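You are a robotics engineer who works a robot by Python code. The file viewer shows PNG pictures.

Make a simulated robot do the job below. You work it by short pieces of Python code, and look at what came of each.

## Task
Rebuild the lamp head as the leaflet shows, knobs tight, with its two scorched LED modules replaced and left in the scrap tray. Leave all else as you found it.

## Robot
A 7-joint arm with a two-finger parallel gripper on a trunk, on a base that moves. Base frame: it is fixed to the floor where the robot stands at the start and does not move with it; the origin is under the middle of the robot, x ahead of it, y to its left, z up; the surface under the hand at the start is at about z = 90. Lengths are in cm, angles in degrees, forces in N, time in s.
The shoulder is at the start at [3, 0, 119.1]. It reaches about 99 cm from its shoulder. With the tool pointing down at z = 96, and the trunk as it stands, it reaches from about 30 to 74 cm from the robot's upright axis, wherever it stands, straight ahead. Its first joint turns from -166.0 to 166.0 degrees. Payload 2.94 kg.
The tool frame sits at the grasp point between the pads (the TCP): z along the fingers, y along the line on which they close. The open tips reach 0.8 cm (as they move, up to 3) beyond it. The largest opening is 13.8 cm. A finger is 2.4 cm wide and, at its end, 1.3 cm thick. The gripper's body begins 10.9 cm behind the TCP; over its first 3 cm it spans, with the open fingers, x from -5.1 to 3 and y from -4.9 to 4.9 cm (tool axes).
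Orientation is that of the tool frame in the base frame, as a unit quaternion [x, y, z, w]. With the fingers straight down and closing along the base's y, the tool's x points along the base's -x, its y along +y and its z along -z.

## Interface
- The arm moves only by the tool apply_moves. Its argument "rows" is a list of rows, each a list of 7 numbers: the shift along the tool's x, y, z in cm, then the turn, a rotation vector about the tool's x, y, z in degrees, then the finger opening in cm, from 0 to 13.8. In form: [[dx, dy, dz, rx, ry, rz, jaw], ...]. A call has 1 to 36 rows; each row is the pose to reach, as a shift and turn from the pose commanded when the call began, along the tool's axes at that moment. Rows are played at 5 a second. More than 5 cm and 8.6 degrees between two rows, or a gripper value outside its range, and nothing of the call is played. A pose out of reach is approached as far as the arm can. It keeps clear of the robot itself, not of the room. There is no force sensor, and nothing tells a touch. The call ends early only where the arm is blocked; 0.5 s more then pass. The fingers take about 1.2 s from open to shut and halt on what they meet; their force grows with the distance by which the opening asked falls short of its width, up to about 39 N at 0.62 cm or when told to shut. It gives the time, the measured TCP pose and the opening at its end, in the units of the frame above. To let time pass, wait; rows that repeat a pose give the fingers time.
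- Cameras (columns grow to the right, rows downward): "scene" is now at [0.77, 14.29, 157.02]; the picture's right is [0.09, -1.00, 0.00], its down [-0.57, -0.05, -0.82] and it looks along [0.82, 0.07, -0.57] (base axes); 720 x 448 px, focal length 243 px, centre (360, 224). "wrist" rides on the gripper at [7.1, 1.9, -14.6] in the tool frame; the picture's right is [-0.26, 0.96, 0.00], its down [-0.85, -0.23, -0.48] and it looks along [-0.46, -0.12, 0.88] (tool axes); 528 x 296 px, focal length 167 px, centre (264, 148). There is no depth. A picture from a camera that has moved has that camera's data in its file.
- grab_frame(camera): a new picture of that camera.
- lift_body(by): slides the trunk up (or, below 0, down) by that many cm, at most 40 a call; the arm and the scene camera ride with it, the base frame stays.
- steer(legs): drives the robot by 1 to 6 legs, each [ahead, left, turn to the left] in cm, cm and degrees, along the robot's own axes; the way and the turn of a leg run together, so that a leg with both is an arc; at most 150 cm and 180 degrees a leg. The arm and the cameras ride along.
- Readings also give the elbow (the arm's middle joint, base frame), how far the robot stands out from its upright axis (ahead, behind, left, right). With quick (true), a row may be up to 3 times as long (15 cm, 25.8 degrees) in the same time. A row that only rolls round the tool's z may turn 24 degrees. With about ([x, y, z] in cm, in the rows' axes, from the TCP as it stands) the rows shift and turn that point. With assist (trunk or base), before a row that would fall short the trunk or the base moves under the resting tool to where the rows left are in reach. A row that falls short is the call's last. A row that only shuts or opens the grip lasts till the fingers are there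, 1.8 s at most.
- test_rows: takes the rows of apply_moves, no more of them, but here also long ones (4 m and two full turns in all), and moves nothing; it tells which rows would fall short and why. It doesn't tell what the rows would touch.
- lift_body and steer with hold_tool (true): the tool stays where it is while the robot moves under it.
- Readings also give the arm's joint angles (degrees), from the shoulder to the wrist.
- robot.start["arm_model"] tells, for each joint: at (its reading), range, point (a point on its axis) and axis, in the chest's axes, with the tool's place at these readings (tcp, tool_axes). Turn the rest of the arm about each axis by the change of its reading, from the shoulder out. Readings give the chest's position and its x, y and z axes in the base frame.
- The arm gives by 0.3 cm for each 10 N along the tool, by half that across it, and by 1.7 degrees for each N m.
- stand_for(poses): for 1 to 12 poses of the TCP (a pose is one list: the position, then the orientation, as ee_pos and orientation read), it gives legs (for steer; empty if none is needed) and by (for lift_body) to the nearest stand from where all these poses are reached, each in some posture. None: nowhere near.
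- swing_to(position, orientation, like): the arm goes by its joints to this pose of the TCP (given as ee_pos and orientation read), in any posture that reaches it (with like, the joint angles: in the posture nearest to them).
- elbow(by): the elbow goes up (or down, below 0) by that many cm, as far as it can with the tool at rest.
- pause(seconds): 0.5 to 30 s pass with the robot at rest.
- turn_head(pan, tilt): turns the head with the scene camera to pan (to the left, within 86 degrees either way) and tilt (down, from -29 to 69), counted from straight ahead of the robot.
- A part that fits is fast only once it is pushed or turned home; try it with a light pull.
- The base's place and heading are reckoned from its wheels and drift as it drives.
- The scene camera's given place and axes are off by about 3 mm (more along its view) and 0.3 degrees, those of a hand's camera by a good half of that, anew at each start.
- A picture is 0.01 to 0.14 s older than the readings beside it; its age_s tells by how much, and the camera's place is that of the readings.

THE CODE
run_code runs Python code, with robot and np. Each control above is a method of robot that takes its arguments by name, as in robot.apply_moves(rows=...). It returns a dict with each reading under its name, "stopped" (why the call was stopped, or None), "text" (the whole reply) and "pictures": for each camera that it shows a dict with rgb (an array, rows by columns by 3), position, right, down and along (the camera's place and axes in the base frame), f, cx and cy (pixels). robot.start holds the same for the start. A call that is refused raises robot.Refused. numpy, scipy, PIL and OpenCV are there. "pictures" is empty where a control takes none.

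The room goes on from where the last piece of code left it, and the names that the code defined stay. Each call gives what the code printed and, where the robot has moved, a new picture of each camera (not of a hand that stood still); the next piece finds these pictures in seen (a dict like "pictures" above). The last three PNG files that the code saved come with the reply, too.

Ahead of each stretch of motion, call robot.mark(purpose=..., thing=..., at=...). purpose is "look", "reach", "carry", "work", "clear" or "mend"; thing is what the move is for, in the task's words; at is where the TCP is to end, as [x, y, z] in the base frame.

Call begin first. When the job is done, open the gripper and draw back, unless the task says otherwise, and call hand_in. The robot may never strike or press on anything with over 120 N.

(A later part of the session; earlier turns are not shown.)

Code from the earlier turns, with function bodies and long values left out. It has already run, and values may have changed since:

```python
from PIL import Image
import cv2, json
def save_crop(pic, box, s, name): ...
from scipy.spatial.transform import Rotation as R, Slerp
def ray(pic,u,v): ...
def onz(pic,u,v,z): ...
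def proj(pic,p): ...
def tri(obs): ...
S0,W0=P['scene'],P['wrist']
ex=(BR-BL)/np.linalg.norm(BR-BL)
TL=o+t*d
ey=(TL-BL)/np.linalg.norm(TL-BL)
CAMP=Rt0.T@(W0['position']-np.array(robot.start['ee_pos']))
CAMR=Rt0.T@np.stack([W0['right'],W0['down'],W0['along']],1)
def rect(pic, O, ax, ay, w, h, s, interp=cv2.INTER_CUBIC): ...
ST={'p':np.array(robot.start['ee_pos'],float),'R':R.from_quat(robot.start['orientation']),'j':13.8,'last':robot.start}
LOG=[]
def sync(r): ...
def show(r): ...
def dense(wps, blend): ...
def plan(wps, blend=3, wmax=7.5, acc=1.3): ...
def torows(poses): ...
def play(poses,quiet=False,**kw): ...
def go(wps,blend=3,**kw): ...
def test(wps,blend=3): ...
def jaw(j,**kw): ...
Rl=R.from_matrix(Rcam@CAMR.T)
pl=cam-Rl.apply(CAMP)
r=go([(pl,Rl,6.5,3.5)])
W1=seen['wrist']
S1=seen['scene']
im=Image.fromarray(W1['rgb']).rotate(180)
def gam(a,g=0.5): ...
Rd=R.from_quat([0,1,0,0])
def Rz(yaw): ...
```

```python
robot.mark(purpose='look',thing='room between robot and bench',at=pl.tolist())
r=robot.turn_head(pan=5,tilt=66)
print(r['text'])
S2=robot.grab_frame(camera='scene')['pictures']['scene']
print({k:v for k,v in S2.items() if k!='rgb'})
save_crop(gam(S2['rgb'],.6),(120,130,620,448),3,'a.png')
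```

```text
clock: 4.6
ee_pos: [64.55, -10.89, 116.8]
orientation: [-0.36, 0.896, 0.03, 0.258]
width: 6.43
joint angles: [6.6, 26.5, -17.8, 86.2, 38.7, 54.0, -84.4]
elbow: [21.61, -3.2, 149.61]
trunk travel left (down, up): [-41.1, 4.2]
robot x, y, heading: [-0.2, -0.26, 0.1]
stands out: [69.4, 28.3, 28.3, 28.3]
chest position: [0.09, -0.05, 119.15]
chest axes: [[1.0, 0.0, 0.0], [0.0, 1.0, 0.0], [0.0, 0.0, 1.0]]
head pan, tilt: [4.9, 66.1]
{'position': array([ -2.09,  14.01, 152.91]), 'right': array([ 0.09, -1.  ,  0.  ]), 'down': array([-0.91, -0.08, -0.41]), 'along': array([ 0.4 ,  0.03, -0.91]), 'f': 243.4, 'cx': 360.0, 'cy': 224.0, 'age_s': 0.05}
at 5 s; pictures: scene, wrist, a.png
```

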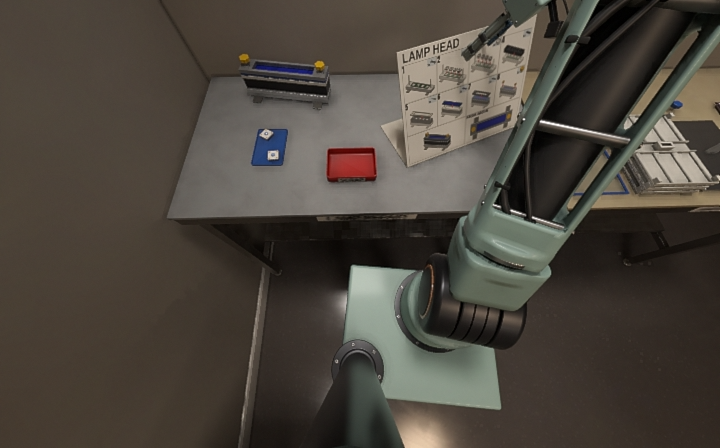

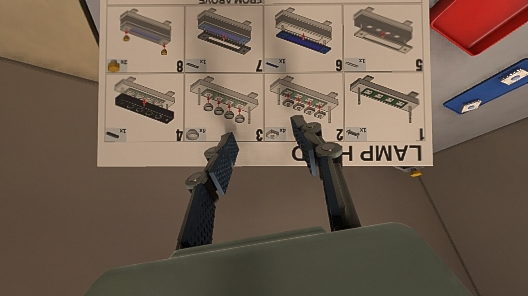

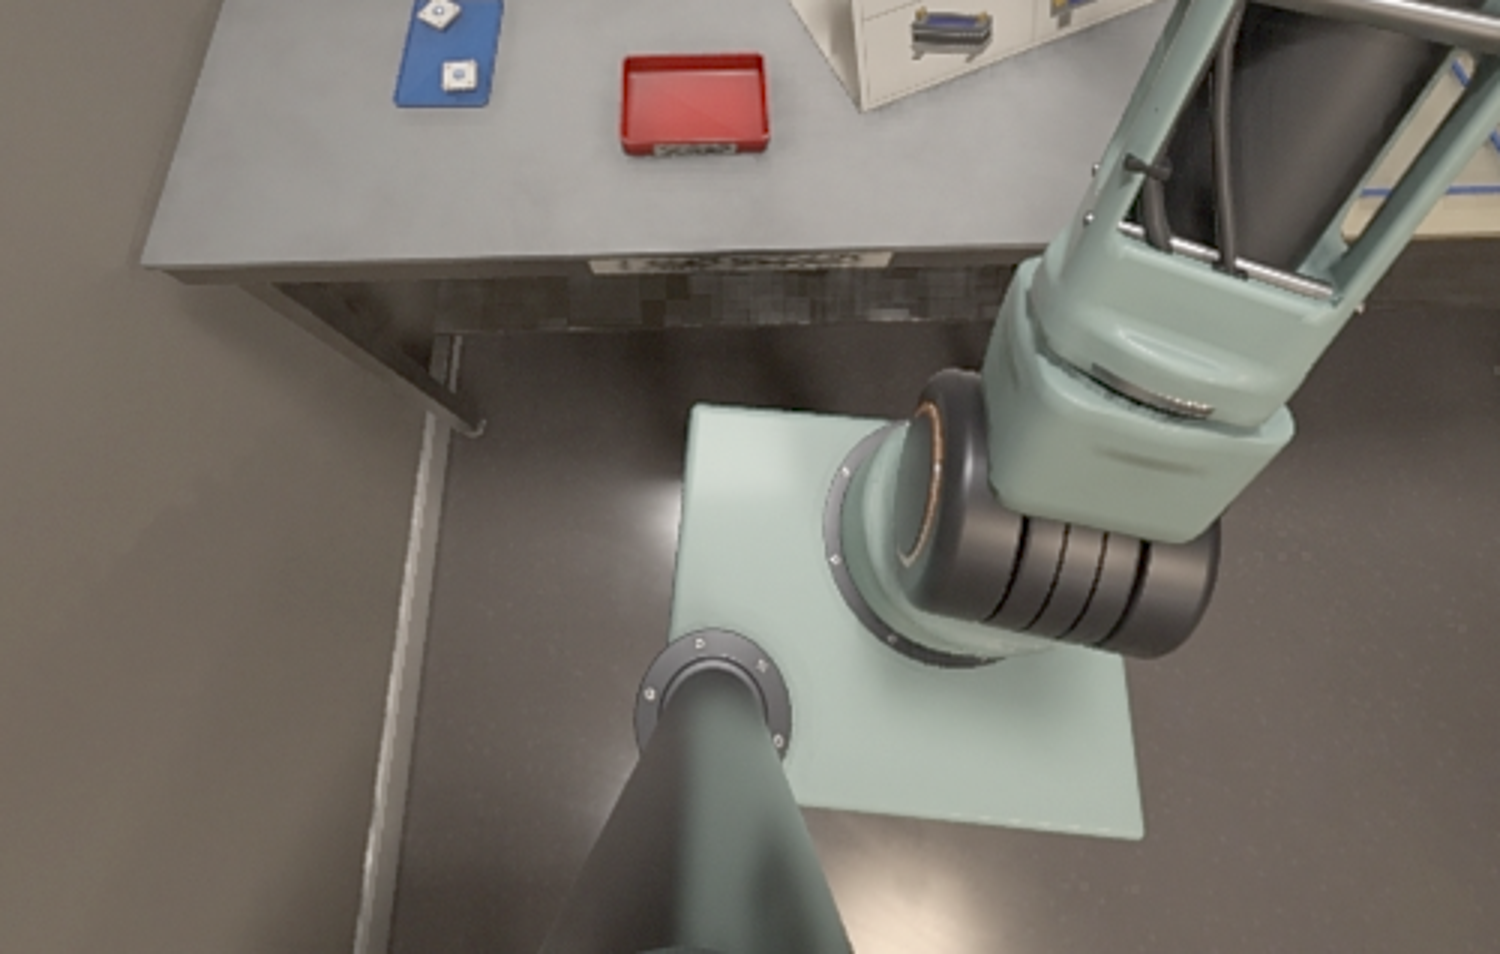

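```python
for z in (85,90,95,100,105):
    print(z,onz(S2,351,265,z),onz(S2,501,409,z),onz(S2,386,398,z))
print('leg',onz(S2,278,274,0),'wall',onz(S2,255,400,0),onz(S2,267,300,0))
print('table',onz(S2,167,218,90),onz(S2,460,212,90),onz(S2,210,76,90),onz(S2,395,74,90))
print('shelf',tri([(S0,243.3,403.3),(S2,265,241)]))
AM=robot.start['arm_model']
A0=np.array(AM['at']);AP=np.array(AM['point']);AX=np.array(AM['axis']);AX/=np.linalg.norm(AX,axis=1)[:,None]
RNG=np.array(AM['range'])
def fk(q):
    Rm=np.eye(3);t=np.zeros(3);pts=[]
    for i in range(7):
        pts.append(Rm@AP[i]+t)
        Ri=R.from_rotvec(AX[i]*np.radians(q[i]-A0[i])).as_matrix()
        t=t+Rm@(AP[i]-Ri@AP[i]);Rm=Rm@Ri
    return Rm@np.array(AM['tcp'])+t,Rm@np.array(AM['tool_axes']).T,pts
print(fk(r['joint angles'])[0]+r['chest position'])
from scipy.optimize import least_squares
def ik(p,Rr,chest,hd,q0):
    H=R.from_euler('z',hd,degrees=True)
    pc=H.inv().apply(np.array(p)-chest);Rc=(H.inv()*Rr)
    def f(q):
        a,b,_=fk(q)
        return np.concatenate([a-pc,30*(R.from_matrix(b)*Rc.inv()).as_rotvec(),0.002*(q-q0)])
    s=least_squares(f,np.clip(q0,RNG[:,0]+.1,RNG[:,1]-.1),bounds=(RNG[:,0],RNG[:,1]))
    return s.x,np.linalg.norm(s.fun[:6])
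for ch in ([9,42,119.15],[11,42,119.15],[13,42,119.15],[13,42,123]):
    for p in ([76.9,59.3,101],[76.9,59.3,110],[75.8,34,101],[76,46,93],[46,46,92],[45,20,93],[38,50,92]):
        print(ch,p,*ik(p,Rz(0),np.array(ch),6,np.array([0,40,0,70,0,70,0.])))
```

```text
85 [15.   18.04 85.  ] [-15.36 -19.43  85.  ] [-15.52   6.81  85.  ]
90 [13.74 17.75 90.  ] [-14.39 -16.97  90.  ] [-14.53   7.34  90.  ]
95 [12.48 17.45 95.  ] [-13.41 -14.51  95.  ] [-13.55   7.87  95.  ]
100 [ 11.22  17.15 100.  ] [-12.43 -12.05 100.  ] [-12.56   8.4  100.  ]
105 [  9.97  16.86 105.  ] [-11.45  -9.58 105.  ] [-11.57   8.93 105.  ]
leg [26.71 68.32  0.  ] wall [-39.04  65.68   0.  ] [10.65 71.45  0.  ]
table [22.84 71.52 90.  ] [ 31.95 -12.07  90.  ] [83.16 79.6  90.  ] [90.45  8.29 90.  ]
shelf (array([50.81, 86.62, -9.82]), [array([ 0.7, -0.1]), array([-0.6,  0. ])])
[ 64.5  -10.96 116.77]
[9, 42, 119.15] [76.9, 59.3, 101] [-9.01 58.81 -0.86 47.69  0.78 73.49 14.34] 0.0009541152014919691
[9, 42, 119.15] [76.9, 59.3, 110] [-8.87 56.63 -0.63 37.15  0.53 86.22 14.48] 0.001950137566305013
[9, 42, 119.15] [75.8, 34, 101] [12.67 52.59 -1.52 59.7   1.31 67.72 -8.09] 0.00034953300141698
[9, 42, 119.15] [76, 46, 93] [ 2.08 58.06 -1.21 62.94  1.21 59.01  2.66] 0.00019365941320629703
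[9, 42, 119.15] [46, 46, 92] [ -1.72  24.62  -1.69 133.69   1.91  21.71   4.41] 0.0012548791613098324
[9, 42, 119.15] [45, 20, 93] [ 38.67  28.23  -1.59 123.06   1.58  28.73 -35.45] 0.0015072714166705595
[9, 42, 119.15] [38, 50, 92] [-12.58  18.77  -2.24 146.32   2.82  14.94  13.74] 0.0015302808221846305
[11, 42, 119.15] [76.9, 59.3, 101] [-9.54 54.27 -0.91 56.46  0.8  69.27 14.72] 0.0004898118526701175
[11, 42, 119.15] [76.9, 59.3, 110] [-9.38 50.79 -0.63 48.14  0.5  81.07 14.89] 0.0009516164172281675
[11, 42, 119.15] [75.8, 34, 101] [12.71 48.82 -1.73 66.86  1.45 64.34 -8.48] 0.00017474143813298726
[11, 42, 119.15] [76, 46, 93] [ 1.86 54.64 -1.3  69.84  1.29 55.53  2.65] 0.0001542984740821611
[11, 42, 119.15] [46, 46, 92] [ -2.13  22.93  -1.69 137.3    1.97  19.79   4.72] 0.0013071762065046395
[11, 42, 119.15] [45, 20, 93] [ 40.32  26.67  -1.6  126.21   1.58  27.14 -37.16] 0.0016113624821337883
[11, 42, 119.15] [38, 50, 92] [-12.05  18.46  -0.32 147.     0.39  15.98  17.37] 1.1257909044546786
[13, 42, 119.15] [76.9, 59.3, 101] [-10.07  50.41  -0.92  63.84   0.79  65.75  15.16] 0.00025882390201335896
[13, 42, 119.15] [76.9, 59.3, 110] [-9.85 46.19 -0.55 56.58  0.41 77.23 15.37] 0.0005140166803994627
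[13, 42, 119.15] [75.8, 34, 101] [12.76 45.42 -1.94 73.25  1.58 61.35 -8.88] 0.00021537394777422736
[13, 42, 119.15] [76, 46, 93] [ 1.65 51.55 -1.37 76.07  1.36 52.39  2.66] 0.00028303579652347527
[13, 42, 119.15] [46, 46, 92] [ -2.59  21.27  -1.71 140.85   2.03  17.89   5.07] 0.0013597386548140423
[13, 42, 119.15] [45, 20, 93] [ 42.12  25.16  -1.61 129.24   1.59  25.62 -39.01] 0.0017251826216422574
[13, 42, 119.15] [38, 50, 92] [-11.22  18.55   2.14 147.    -2.21  17.71  21.39] 2.5315457712938514
[13, 42, 123] [76.9, 59.3, 101] [-10.17  53.1   -1.1   65.37   1.01  61.53  15.03] 0.00023677459599978902
[13, 42, 123] [76.9, 59.3, 110] [-9.93 47.6  -0.69 60.38  0.54 72.03 15.3 ] 0.0003622716926438142
[13, 42, 123] [75.8, 34, 101] [12.92 48.34 -1.65 74.64  1.47 57.04 -8.82] 0.0002681018061218628
[13, 42, 123] [76, 46, 93] [ 1.68 55.3  -1.32 75.91  1.45 48.8   2.61] 0.000321292327763691
[13, 42, 123] [46, 46, 92] [ -2.16  28.72  -1.23 140.43   3.16  10.87   3.97] 0.0014513116115147705
[13, 42, 123] [45, 20, 93] [ 45.85  31.28   2.56 129.07  -3.93  19.73 -33.96] 0.0017164130000778372
[13, 42, 123] [38, 50, 92] [-14.9   27.39  -1.72 147.     5.38   8.62  14.01] 2.312281209939761
at 5 s; pictures: none, as the robot has not moved
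```

```python
robot.mark(purpose='reach',thing='right knob of the lamp head',at=[66,37,123])
r=go([([59.5,-9.5,122],R.from_euler('z',20,degrees=True)*R.from_euler('y',-10,degrees=True)*Rd,6.5,4),([58,-7,123.5],Rz(0),6.5,4)],blend=4)
H=R.from_euler('z',-3.1,degrees=True).apply([4.5,38.5,0])
r=robot.steer(legs=[[float(H[0]),float(H[1]),6.1]])
print(r['text']); sync(r)
```

```text
t 7.3 pos [57.99, -6.93, 123.53] w 6.43 stop None J [-12.9, 31.9, -34.7, 64.0, 17.4, 88.9, -17.8]
   err pos [-0.01  0.07  0.03] err rot [-0.11  0.11 -0.  ]
clock: 11.3
ee_pos: [62.66, 37.74, 123.48]
orientation: [-0.053, 0.999, -0.001, -0.001]
width: 6.43
joint angles: [-12.9, 31.9, -34.7, 64.2, 17.3, 88.8, -18.0]
elbow: [28.24, 44.29, 148.18]
trunk travel left (down, up): [-41.1, 4.2]
robot x, y, heading: [4.07, 38.58, 6.0]
stands out: [63.1, 28.3, 28.3, 28.3]
chest position: [4.4, 38.57, 119.18]
chest axes: [[0.9944, 0.1055, 0.0], [-0.1055, 0.9944, 0.0003], [0.0, -0.0003, 1.0]]
head pan, tilt: [4.9, 66.1]
at 11 s; pictures: scene, wrist
```

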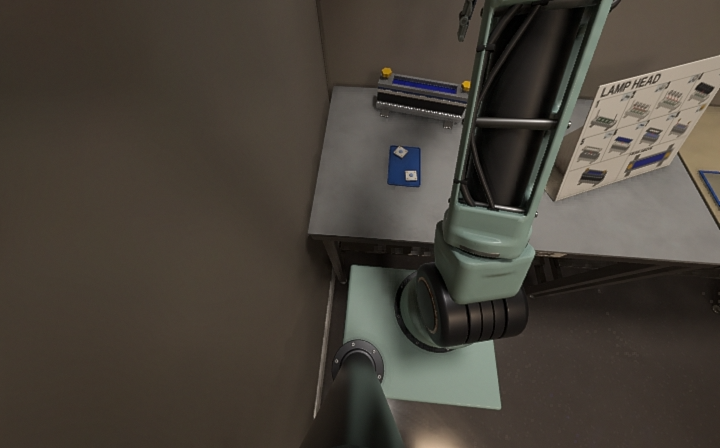

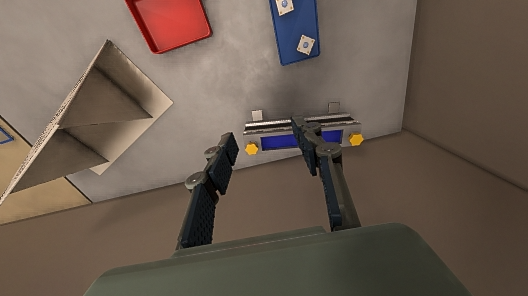

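```python
S3=seen['scene'];W3=seen['wrist']
print('table',onz(S3,308,233,90),onz(S3,433,243,90),onz(S3,715,263.5,90),onz(S3,333,87,90))
print('plate',onz(S3,351,265,90),onz(S3,415,270,90))
print('W table back',onz(W3,403,131,90),onz(W3,92,203,90),onz(W3,250,166.5,90))
print('knobs',tri([(S3,386,71.5),(W3,357,139.5)]),tri([(S3,466,85),(W3,251.5,149)]))
save_crop(W3,(225,90,425,190),7,'a.png')
save_crop(S3,(300,30,480,200),7,'b.png')
save_crop(gam(S3['rgb']),(290,210,460,320),7,'c.png')
```

```text
table [22.75 71.41 90.  ] [26.4  37.07 90.  ] [ 34.78 -36.32  90.  ] [81.68 78.45 90.  ]
plate [16.15 57.81 90.  ] [18.03 41.15 90.  ]
W table back [82.14 78.28 90.  ] [ 95.33 -37.06  90.  ] [87.83 28.83 90.  ]
knobs (array([ 76.37,  58.5 , 101.83]), [array([0.5, 0.6]), array([1. , 0.4])]) (array([ 74.83,  33.22, 101.98]), [array([1.6, 0.3]), array([1.9, 0. ])])
at 11 s; pictures: a.png, b.png, c.png
```

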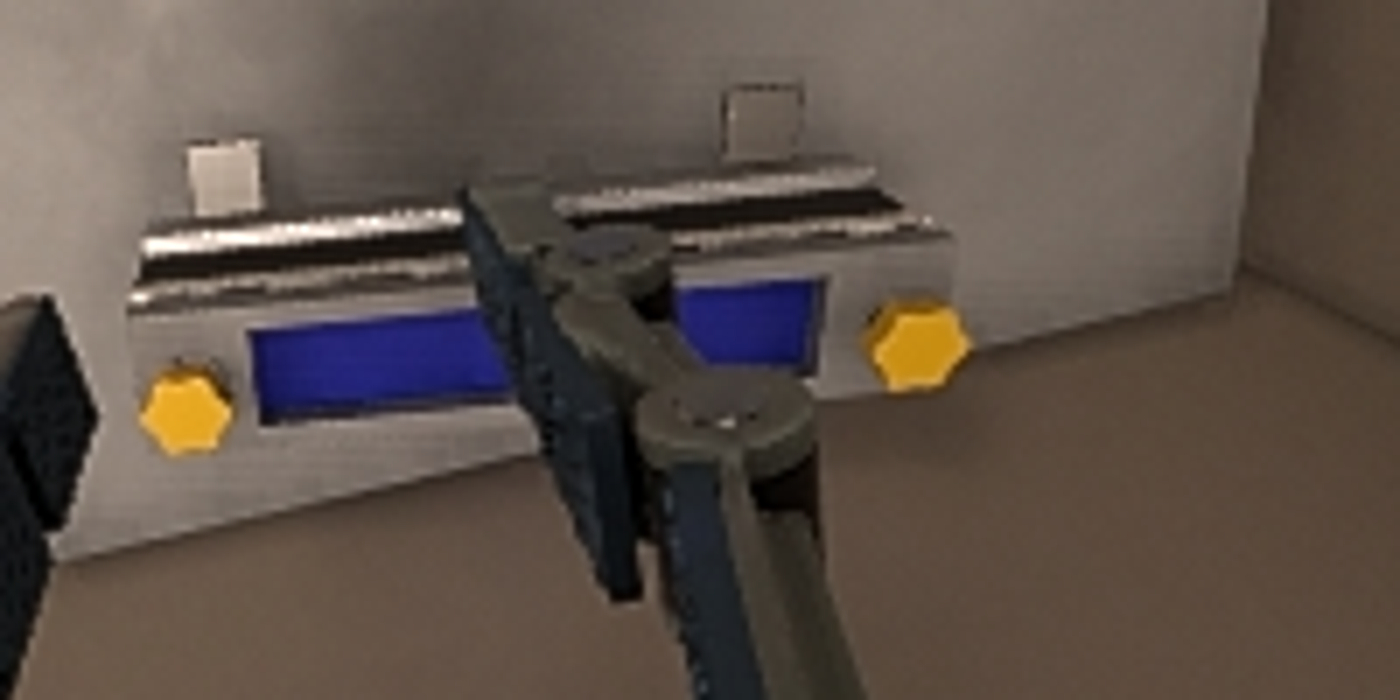

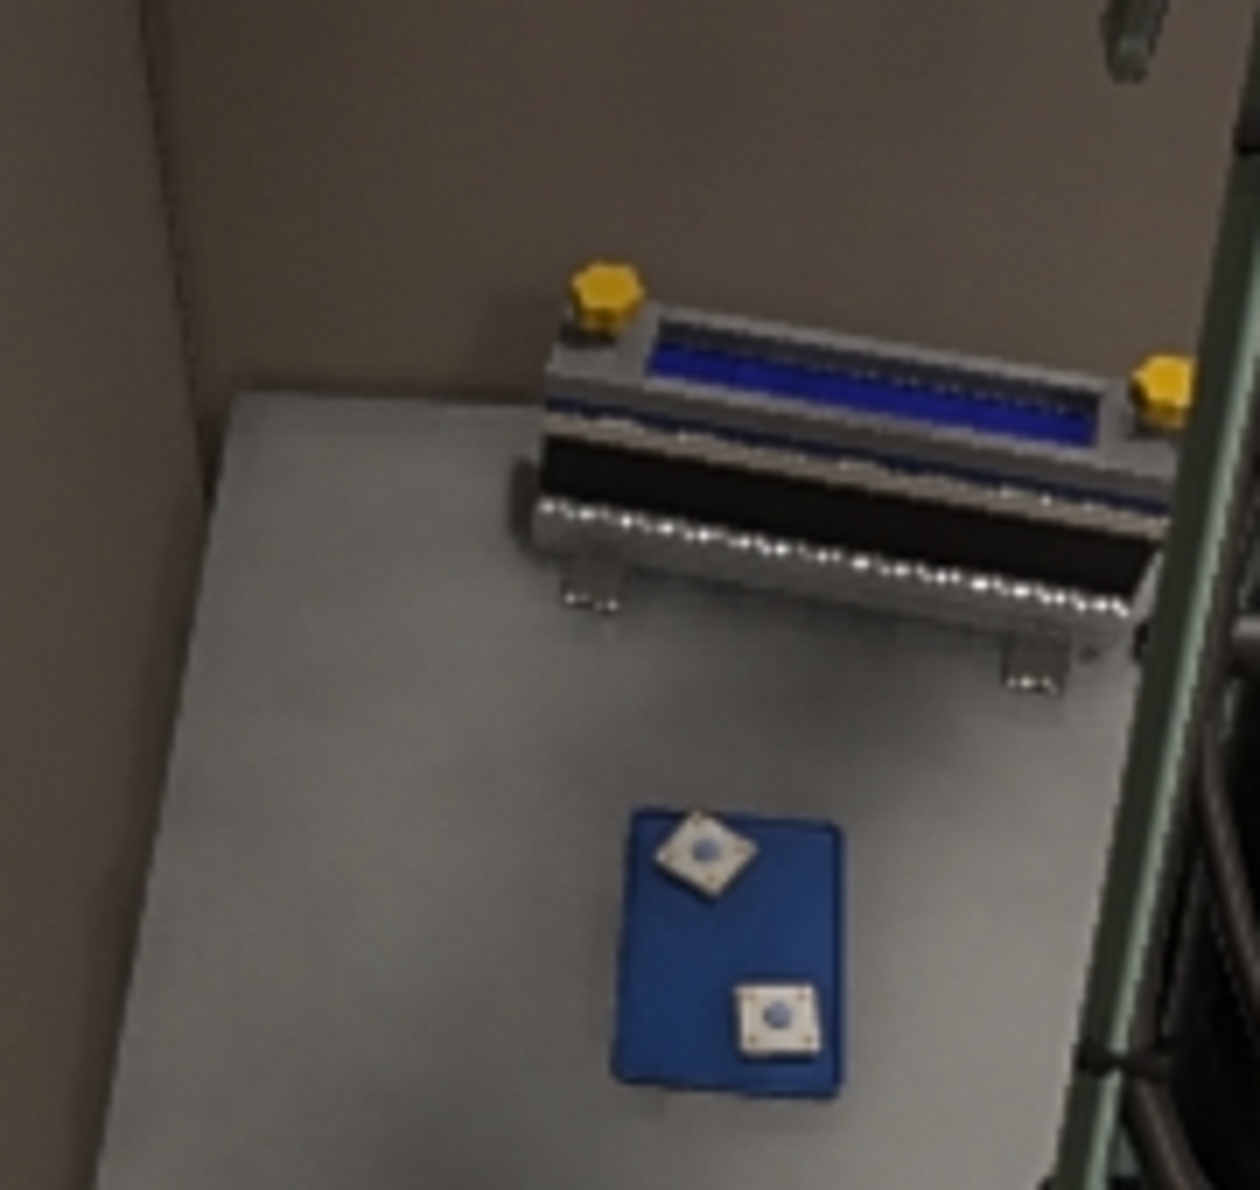

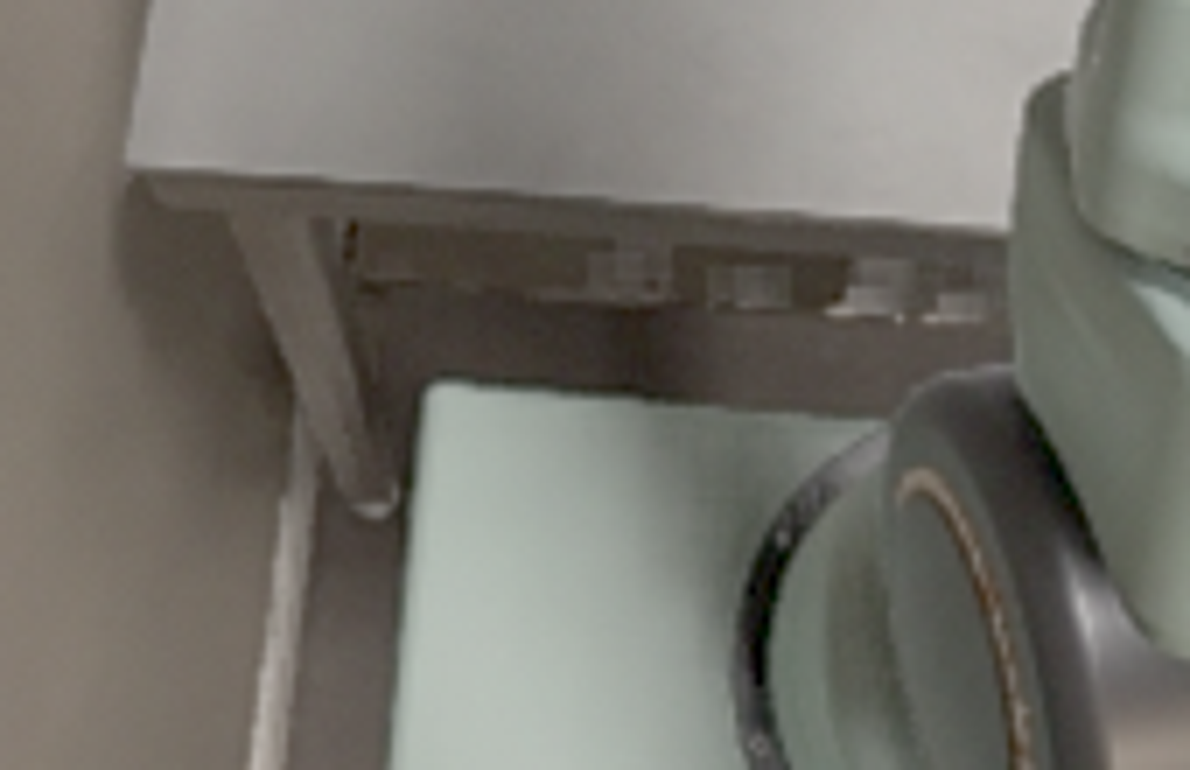

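```python
A=[];b=[]
for pic,u,v in [(W3,403,128),(W3,528,191),(S3,329.3,100),(S3,320,30),(S0,141,0),(S0,231,233)]:
    o,d=ray(pic,u,v); n=np.array([-d[1],d[0]]);n/=np.linalg.norm(n);A.append(n);b.append(n@o[:2])
x=np.linalg.lstsq(np.array(A),np.array(b),rcond=None)[0];print('wall corner',x,np.array(A)@x-b)
robot.mark(purpose='reach',thing='right knob of the lamp head',at=[67.6,38.3,123.5])
r=robot.steer(legs=[[5.0,0,0]])
print(r['text']); sync(r)
```

```text
wall corner [83.14 80.94] [-0.13 -0.2  -0.15 -0.15  0.15  0.45]
clock: 12.4
ee_pos: [67.7, 38.41, 123.71]
orientation: [-0.053, 0.999, -0.001, -0.002]
width: 6.43
joint angles: [-12.9, 31.9, -34.6, 64.2, 17.4, 88.8, -18.0]
elbow: [33.35, 44.71, 148.2]
trunk travel left (down, up): [-41.1, 4.2]
robot x, y, heading: [9.55, 38.95, 6.1]
stands out: [63.1, 28.3, 28.3, 28.3]
chest position: [9.39, 39.24, 119.1]
chest axes: [[0.9944, 0.1054, -0.0003], [-0.1054, 0.9944, 0.0], [0.0003, 0.0, 1.0]]
head pan, tilt: [4.9, 66.1]
at 12 s; pictures: scene, wrist
```

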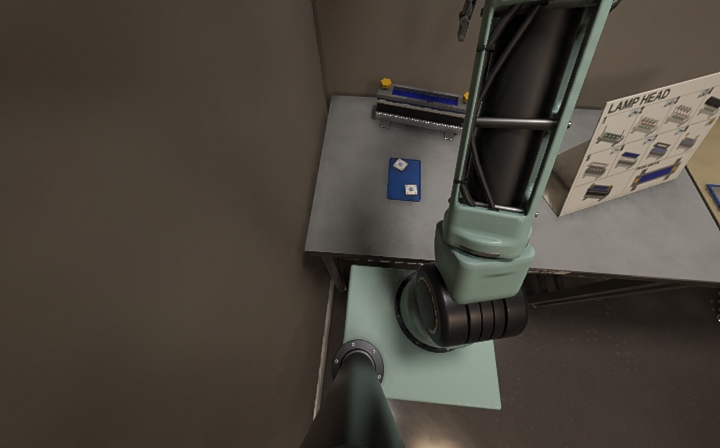

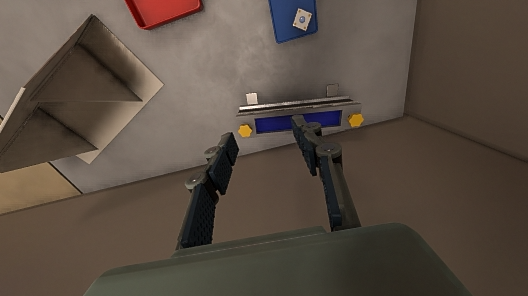

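```python
S4=seen['scene'];W4=seen['wrist']
def toolpic(pic):
    return dict(pic,position=CAMP,right=CAMR[:,0],down=CAMR[:,1],along=CAMR[:,2])
def view(pic,box,s,name,lines=(),pts=(),g=1.0,grid=10):
    a=pic['rgb'] if g==1 else gam(pic['rgb'],g)
    im=np.array(Image.fromarray(a).crop(box).resize((int((box[2]-box[0])*s),int((box[3]-box[1])*s)),Image.BICUBIC))
    def T(p): return ((proj(pic,p)-box[:2])*s-.5)
    for L in lines:
        col=(0,255,0)
        if isinstance(L,tuple): L,col=L
        q=T(np.array(L)); cv2.polylines(im,[np.round(q*16).astype(np.int32)],False,col,1,cv2.LINE_AA,4)
    for p in pts:
        q=T(p); cv2.drawMarker(im,(int(round(q[0])),int(round(q[1]))),(255,0,0),cv2.MARKER_CROSS,10,1)
    if grid:
        for u in range(int(np.ceil(box[0]/grid))*grid,box[2],grid):
            x=int((u-box[0])*s); cv2.line(im,(x,0),(x,8),(255,255,0),1); cv2.putText(im,str(u),(x+2,20),0,.4,(255,255,0),1)
        for v in range(int(np.ceil(box[1]/grid))*grid,box[3],grid):
            y=int((v-box[1])*s); cv2.line(im,(0,y),(8,y),(255,255,0),1); cv2.putText(im,str(v),(10,y+4),0,.4,(255,255,0),1)
    if name: Image.fromarray(im).save(name)
    return im
view(W4,(190,100,290,200),12,'a.png')
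view(W4,(280,80,380,180),12,'b.png')
view(S4,(360,70,480,150),12,'c.png')
```

```text
at 12 s; pictures: a.png, b.png, c.png
```

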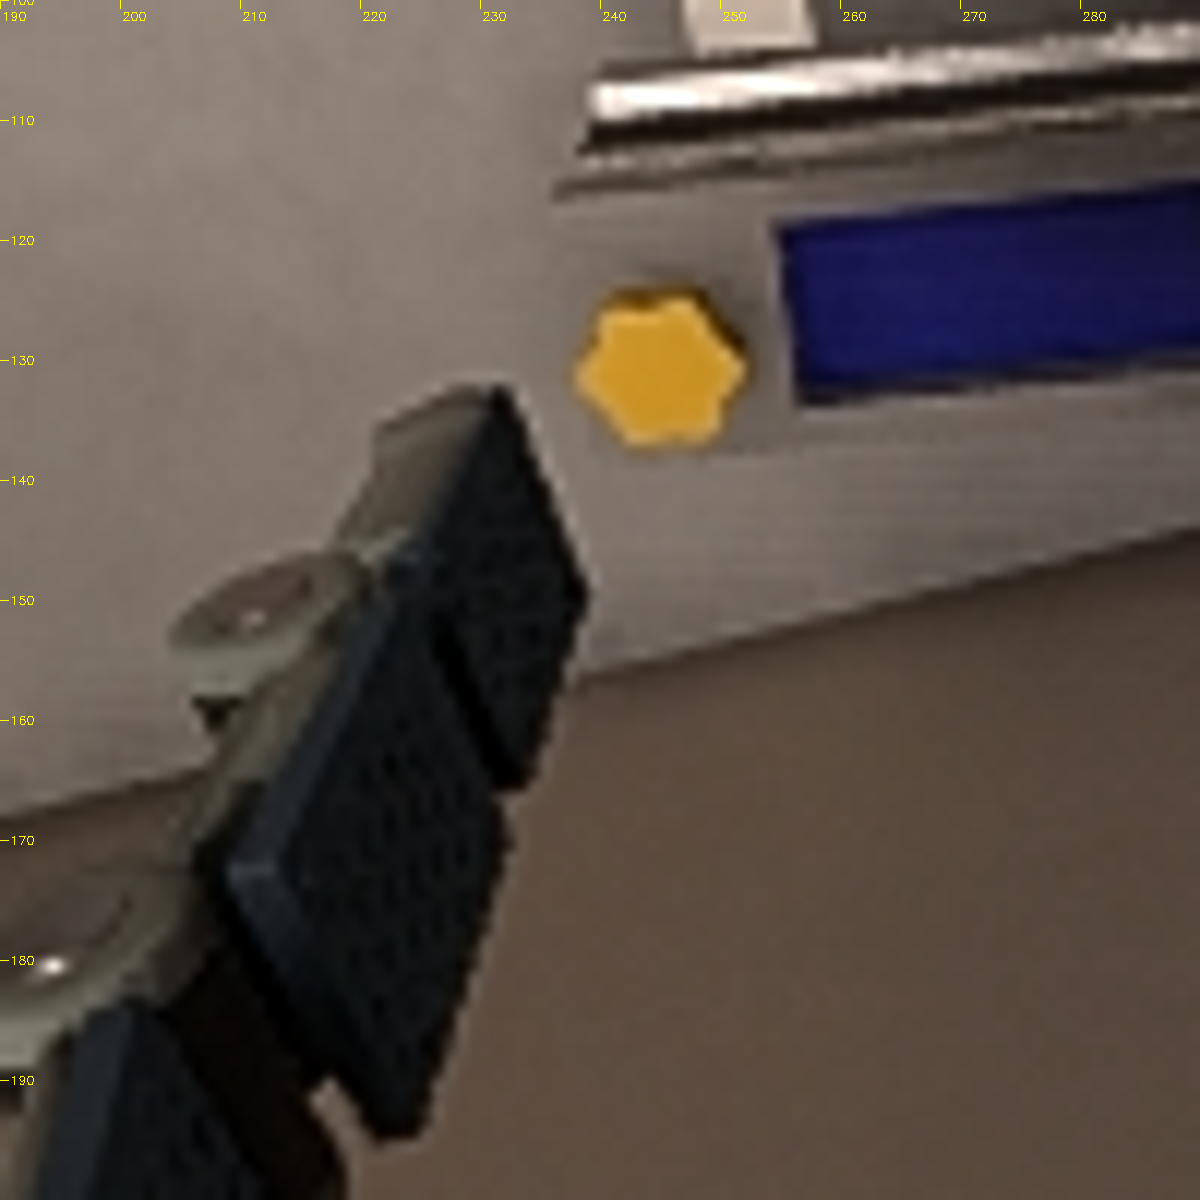

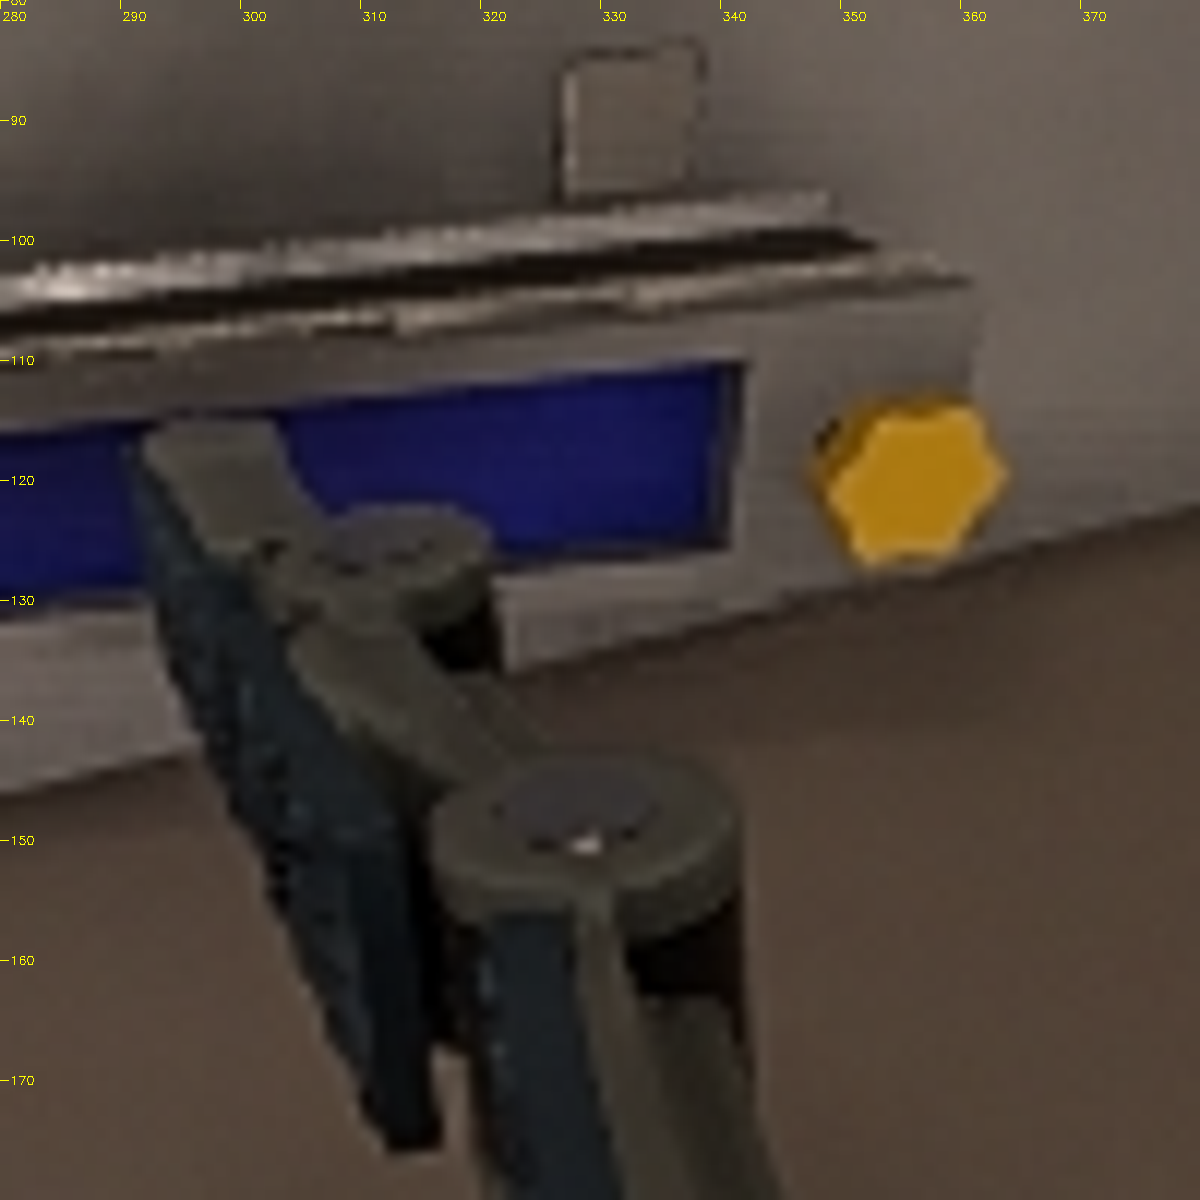

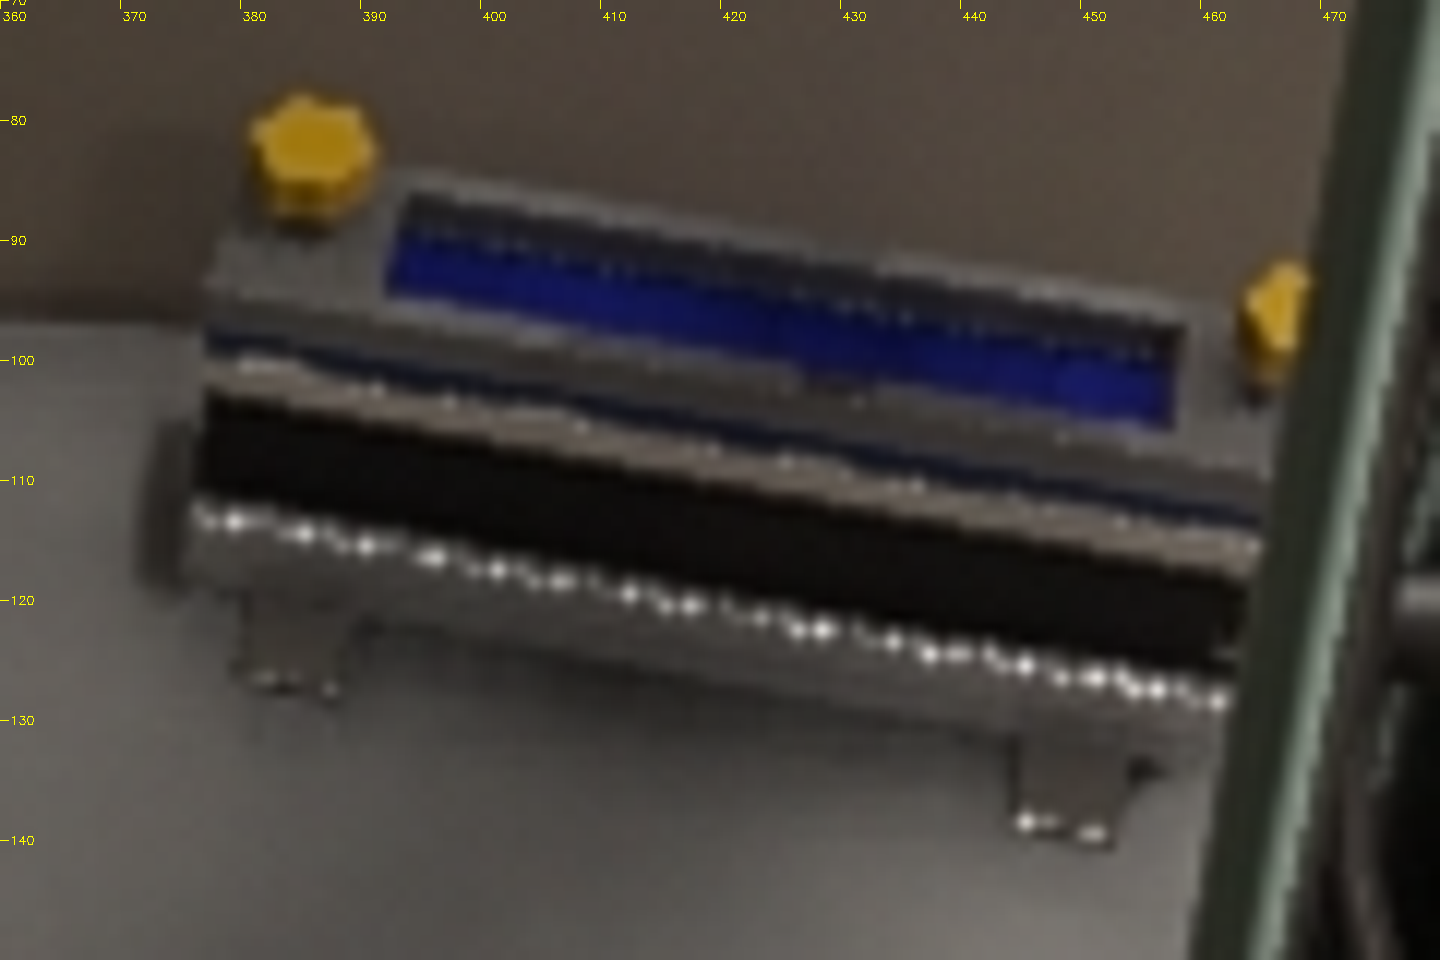

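```python
def onplane(pic,u,v,k,val):
    o,d=ray(pic,u,v); return o+d*(val-o[k])/d[k]
TW=toolpic(W4)
print('left finger tip',onplane(TW,232.2,132,1,-3.215),onplane(TW,239.2,149,1,-3.215),onplane(TW,232.2,132,0,1.2),onplane(TW,239.2,149,0,-1.2))
print('pad top',onplane(TW,225,148,1,-3.215),onplane(TW,233.5,166,1,-3.215),'2nd pad top',onplane(TW,213.5,172.5,1,-3.215),onplane(TW,224.5,195,1,-3.215))
print('right tip',onplane(TW,290.2,117,0,1.2),onplane(TW,290.2,117,1,3.215))
print('L',tri([(W4,356.2,120.3),(S4,386,82)]),'R',tri([(W4,245,131.2),(S4,467.7,95.3)]))
print('win',tri([(W4,342.2,110),(S4,392,94.5)]),tri([(W4,340.7,125.7),(S4,393.7,86)]),tri([(W4,254.3,118.7),(S4,457.7,105.8)]),tri([(W4,256.3,134),(S4,459,97)]),sep='\n')
for z in (101.3,101.8):
  for name,c in dict(R=[(238,131.5),(240.7,126.2),(247.2,125),(252.3,131),(249,136.5),(242.5,137.2)],L=[(348.8,120.7),(353.5,114.5),(361,114),(364.2,119.8),(359,126.3),(351.7,127.3)]).items():
    q=np.array([onz(W4,u,v,z) for u,v in c]);m=q.mean(0);d=q-m
    print(name,m,np.linalg.norm(d,axis=1),np.degrees(np.angle(np.exp(6j*np.arctan2(d[:,1],d[:,0])).sum()))/6)
```

```text
left finger tip [ 1.27 -3.21  1.72] [-0.93 -3.21  1.84] [ 1.2  -3.27  1.91] [-1.2  -3.39  2.4 ]
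pad top [ 1.31 -3.21 -1.92] [-0.75 -3.21 -1.77] 2nd pad top [ 1.39 -3.21 -5.54] [-0.64 -3.21 -5.61]
right tip [1.2  3.04 1.91] [0.34 3.21 4.34]
L (array([ 76.33,  58.25, 101.93]), [array([1.2, 0.4]), array([0.6, 0.7])]) R (array([ 74.67,  33.28, 102.48]), [array([ 2.4, -0. ]), array([1.9, 0.3])])
win
(array([74.15, 55.85, 99.72]), [array([0.9, 0.3]), array([0.5, 0.5])])
(array([78.11, 55.81, 99.66]), [array([1.1, 0.4]), array([0.6, 0.6])])
(array([72.87, 35.46, 99.98]), [array([1.4, 0.1]), array([1.1, 0.3])])
(array([76.83, 35.19, 99.94]), [array([1.3, 0.1]), array([1. , 0.3])])
R [ 75.08  32.51 101.3 ] [1.66 1.58 1.69 1.75 1.63 1.68] 25.708462728055014
L [ 76.51  58.33 101.3 ] [1.72 1.74 1.66 1.76 1.72 1.78] 26.462451862714275
R [ 74.89  32.61 101.8 ] [1.63 1.56 1.67 1.72 1.6  1.66] 25.708462728055064
L [ 76.3   58.08 101.8 ] [1.7  1.72 1.64 1.74 1.7  1.76] 26.462451862714314
at 12 s; pictures: none, as the robot has not moved
```

```python
def circ(c,r,n=48,Rr=None):
    a=np.linspace(0,2*np.pi,n+1);q=np.stack([r*np.cos(a),r*np.sin(a),0*a],1)
    return np.array(c)+(q if Rr is None else Rr.apply(q))
def toolw(r,q): return np.array(r['ee_pos'])+R.from_quat(r['orientation']).apply(q)
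r1=LOG[0]
view(S1,(430,130,560,250),9,'a.png',lines=[toolw(r1,circ([0,0,-16],10)),toolw(r1,np.array([[0,0,3],[0,0,-30]]))],pts=[toolw(r1,CAMP)],g=.6)
view(S0,(440,130,600,290),7,'b.png',lines=[toolw(robot.start,circ([0,0,-16],10))],pts=[toolw(robot.start,CAMP)],g=.6)
view(W0,(150,100,400,230),5,'c.png')
```

```text
at 12 s; pictures: a.png, b.png, c.png
```

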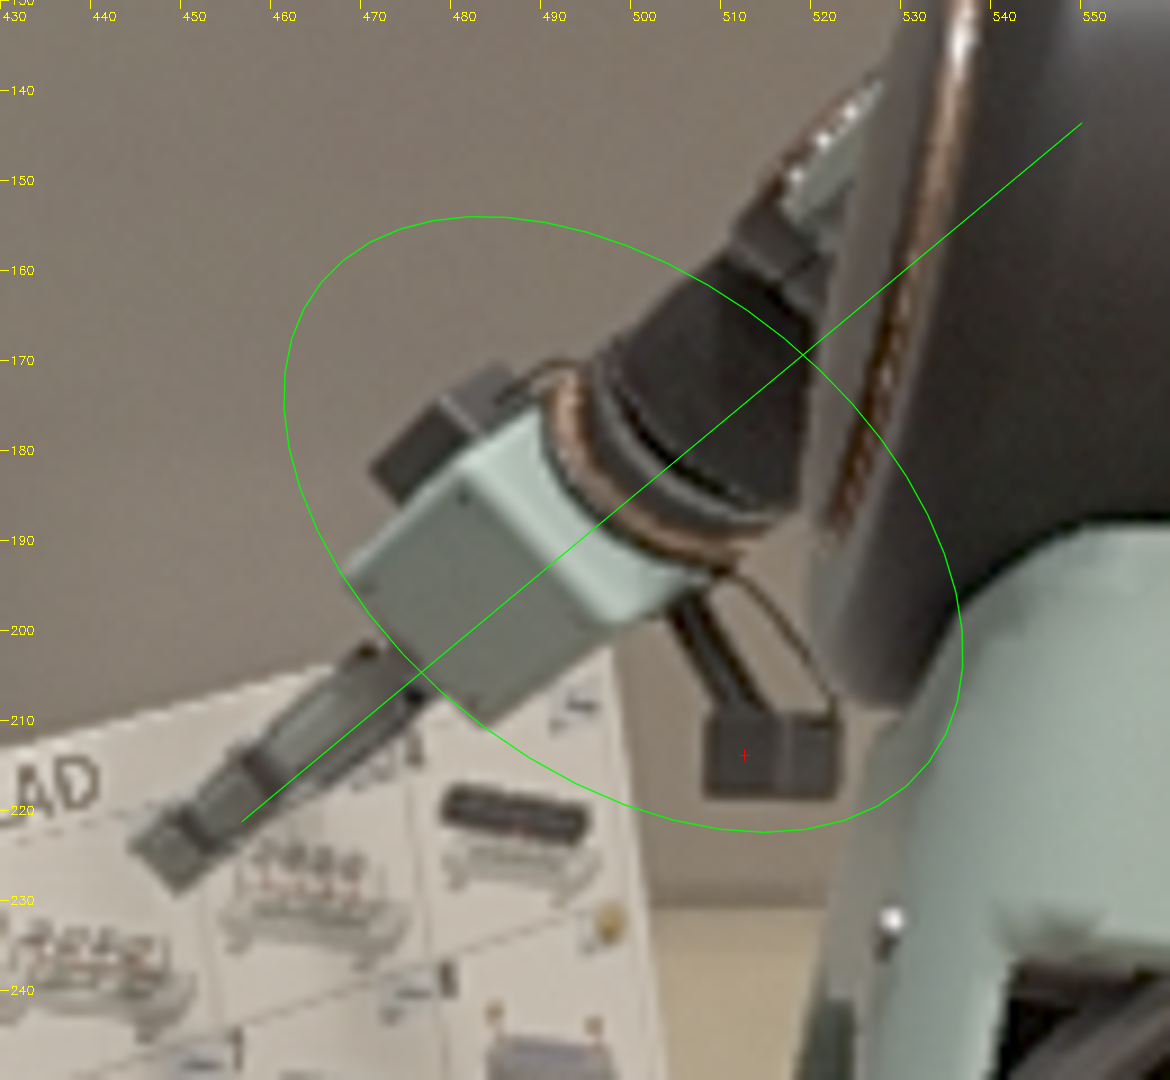

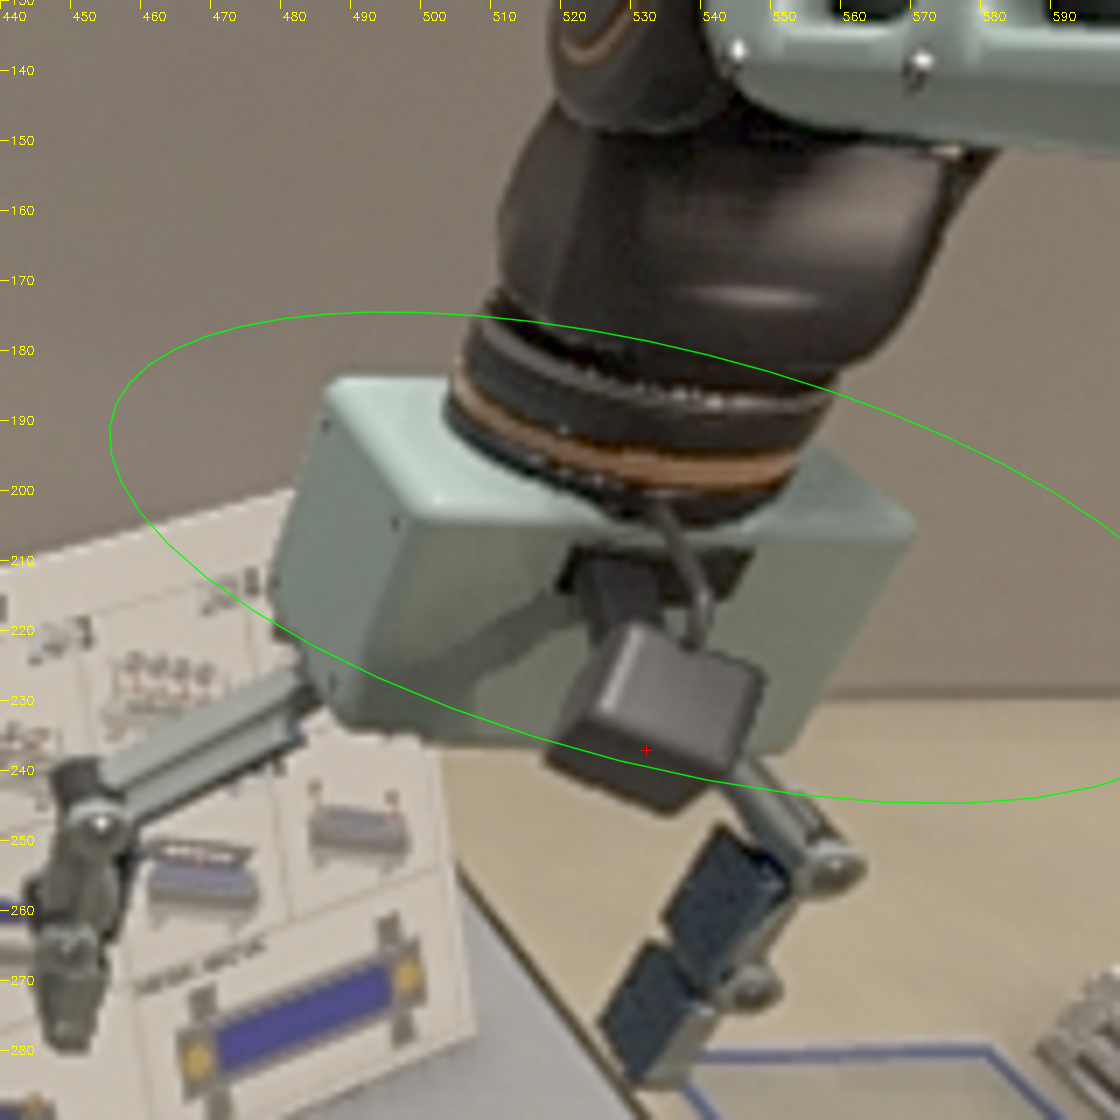

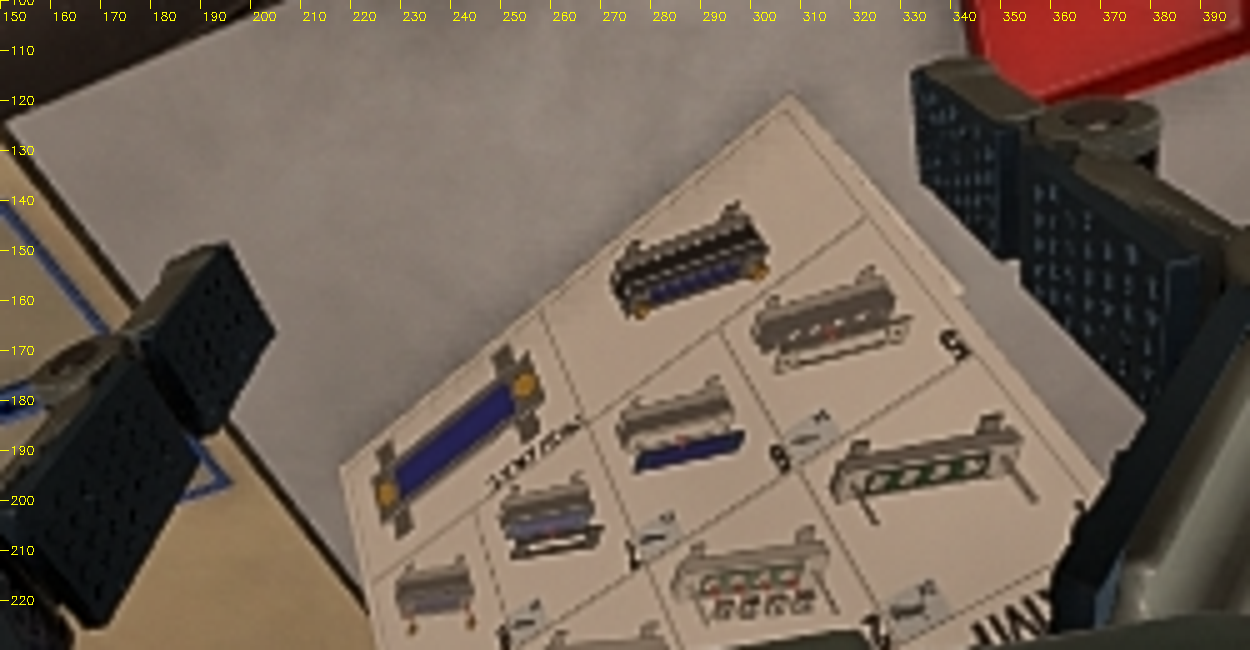

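```python
print(onplane(TW,195.5,148,1,-6.9),onplane(TW,205,166.5,1,-6.9),onplane(TW,332,114,1,6.9),onplane(TW,333.7,136,1,6.9),onplane(TW,195.5,148,0,1.1),onplane(TW,332,114,0,1.1))
_plan=plan
def plan(wps,blend=3,wmax=8.2,acc=1.3): return _plan(wps,blend,wmax,acc)
wp=[([72,35,114],Rz(-80),5.5,4),([74.9,32.8,107],Rz(-154.3),5.0,3)]
test(wp)
robot.mark(purpose='reach',thing='right knob of the lamp head',at=[74.9,32.8,102])
r=go(wp,blend=5)
```

```text
[ 1.16 -6.9   0.14] [-1.14 -6.9   0.08] [0.76 6.9  0.99] [-1.64  6.9   1.02] [ 1.1  -6.99  0.29] [1.1  6.63 0.16]
23 rows
every row is in reach
t 17.6 pos [74.98, 32.75, 106.92] w 5.02 stop None J [-13.4, 58.0, -57.7, 60.8, 46.6, 81.9, 125.4]
   err pos [ 0.08 -0.05 -0.08] err rot [ 0.16 -0.2   0.32]
at 18 s; pictures: scene, wrist
```

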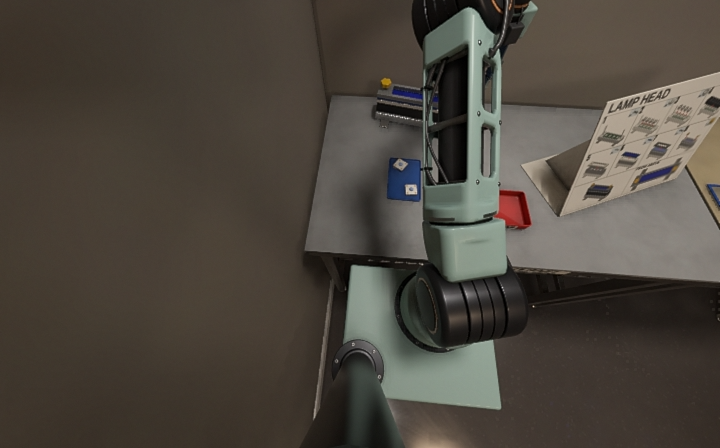

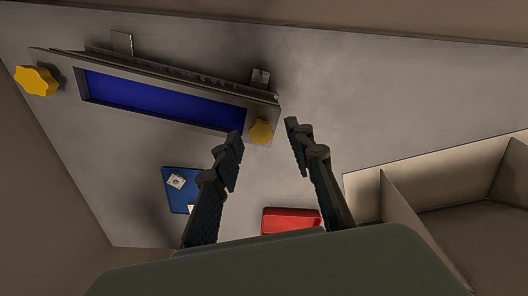

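```python
W5=seen['wrist'];S5=seen['scene'];print(ST['last']['elbow'])
view(W5,(210,60,310,160),12,'a.png',g=.7)
view(W5,(5,20,145,120),10,'b.png',g=.7)
```

```text
[42.99, 47.26, 136.66]
at 18 s; pictures: a.png, b.png
```

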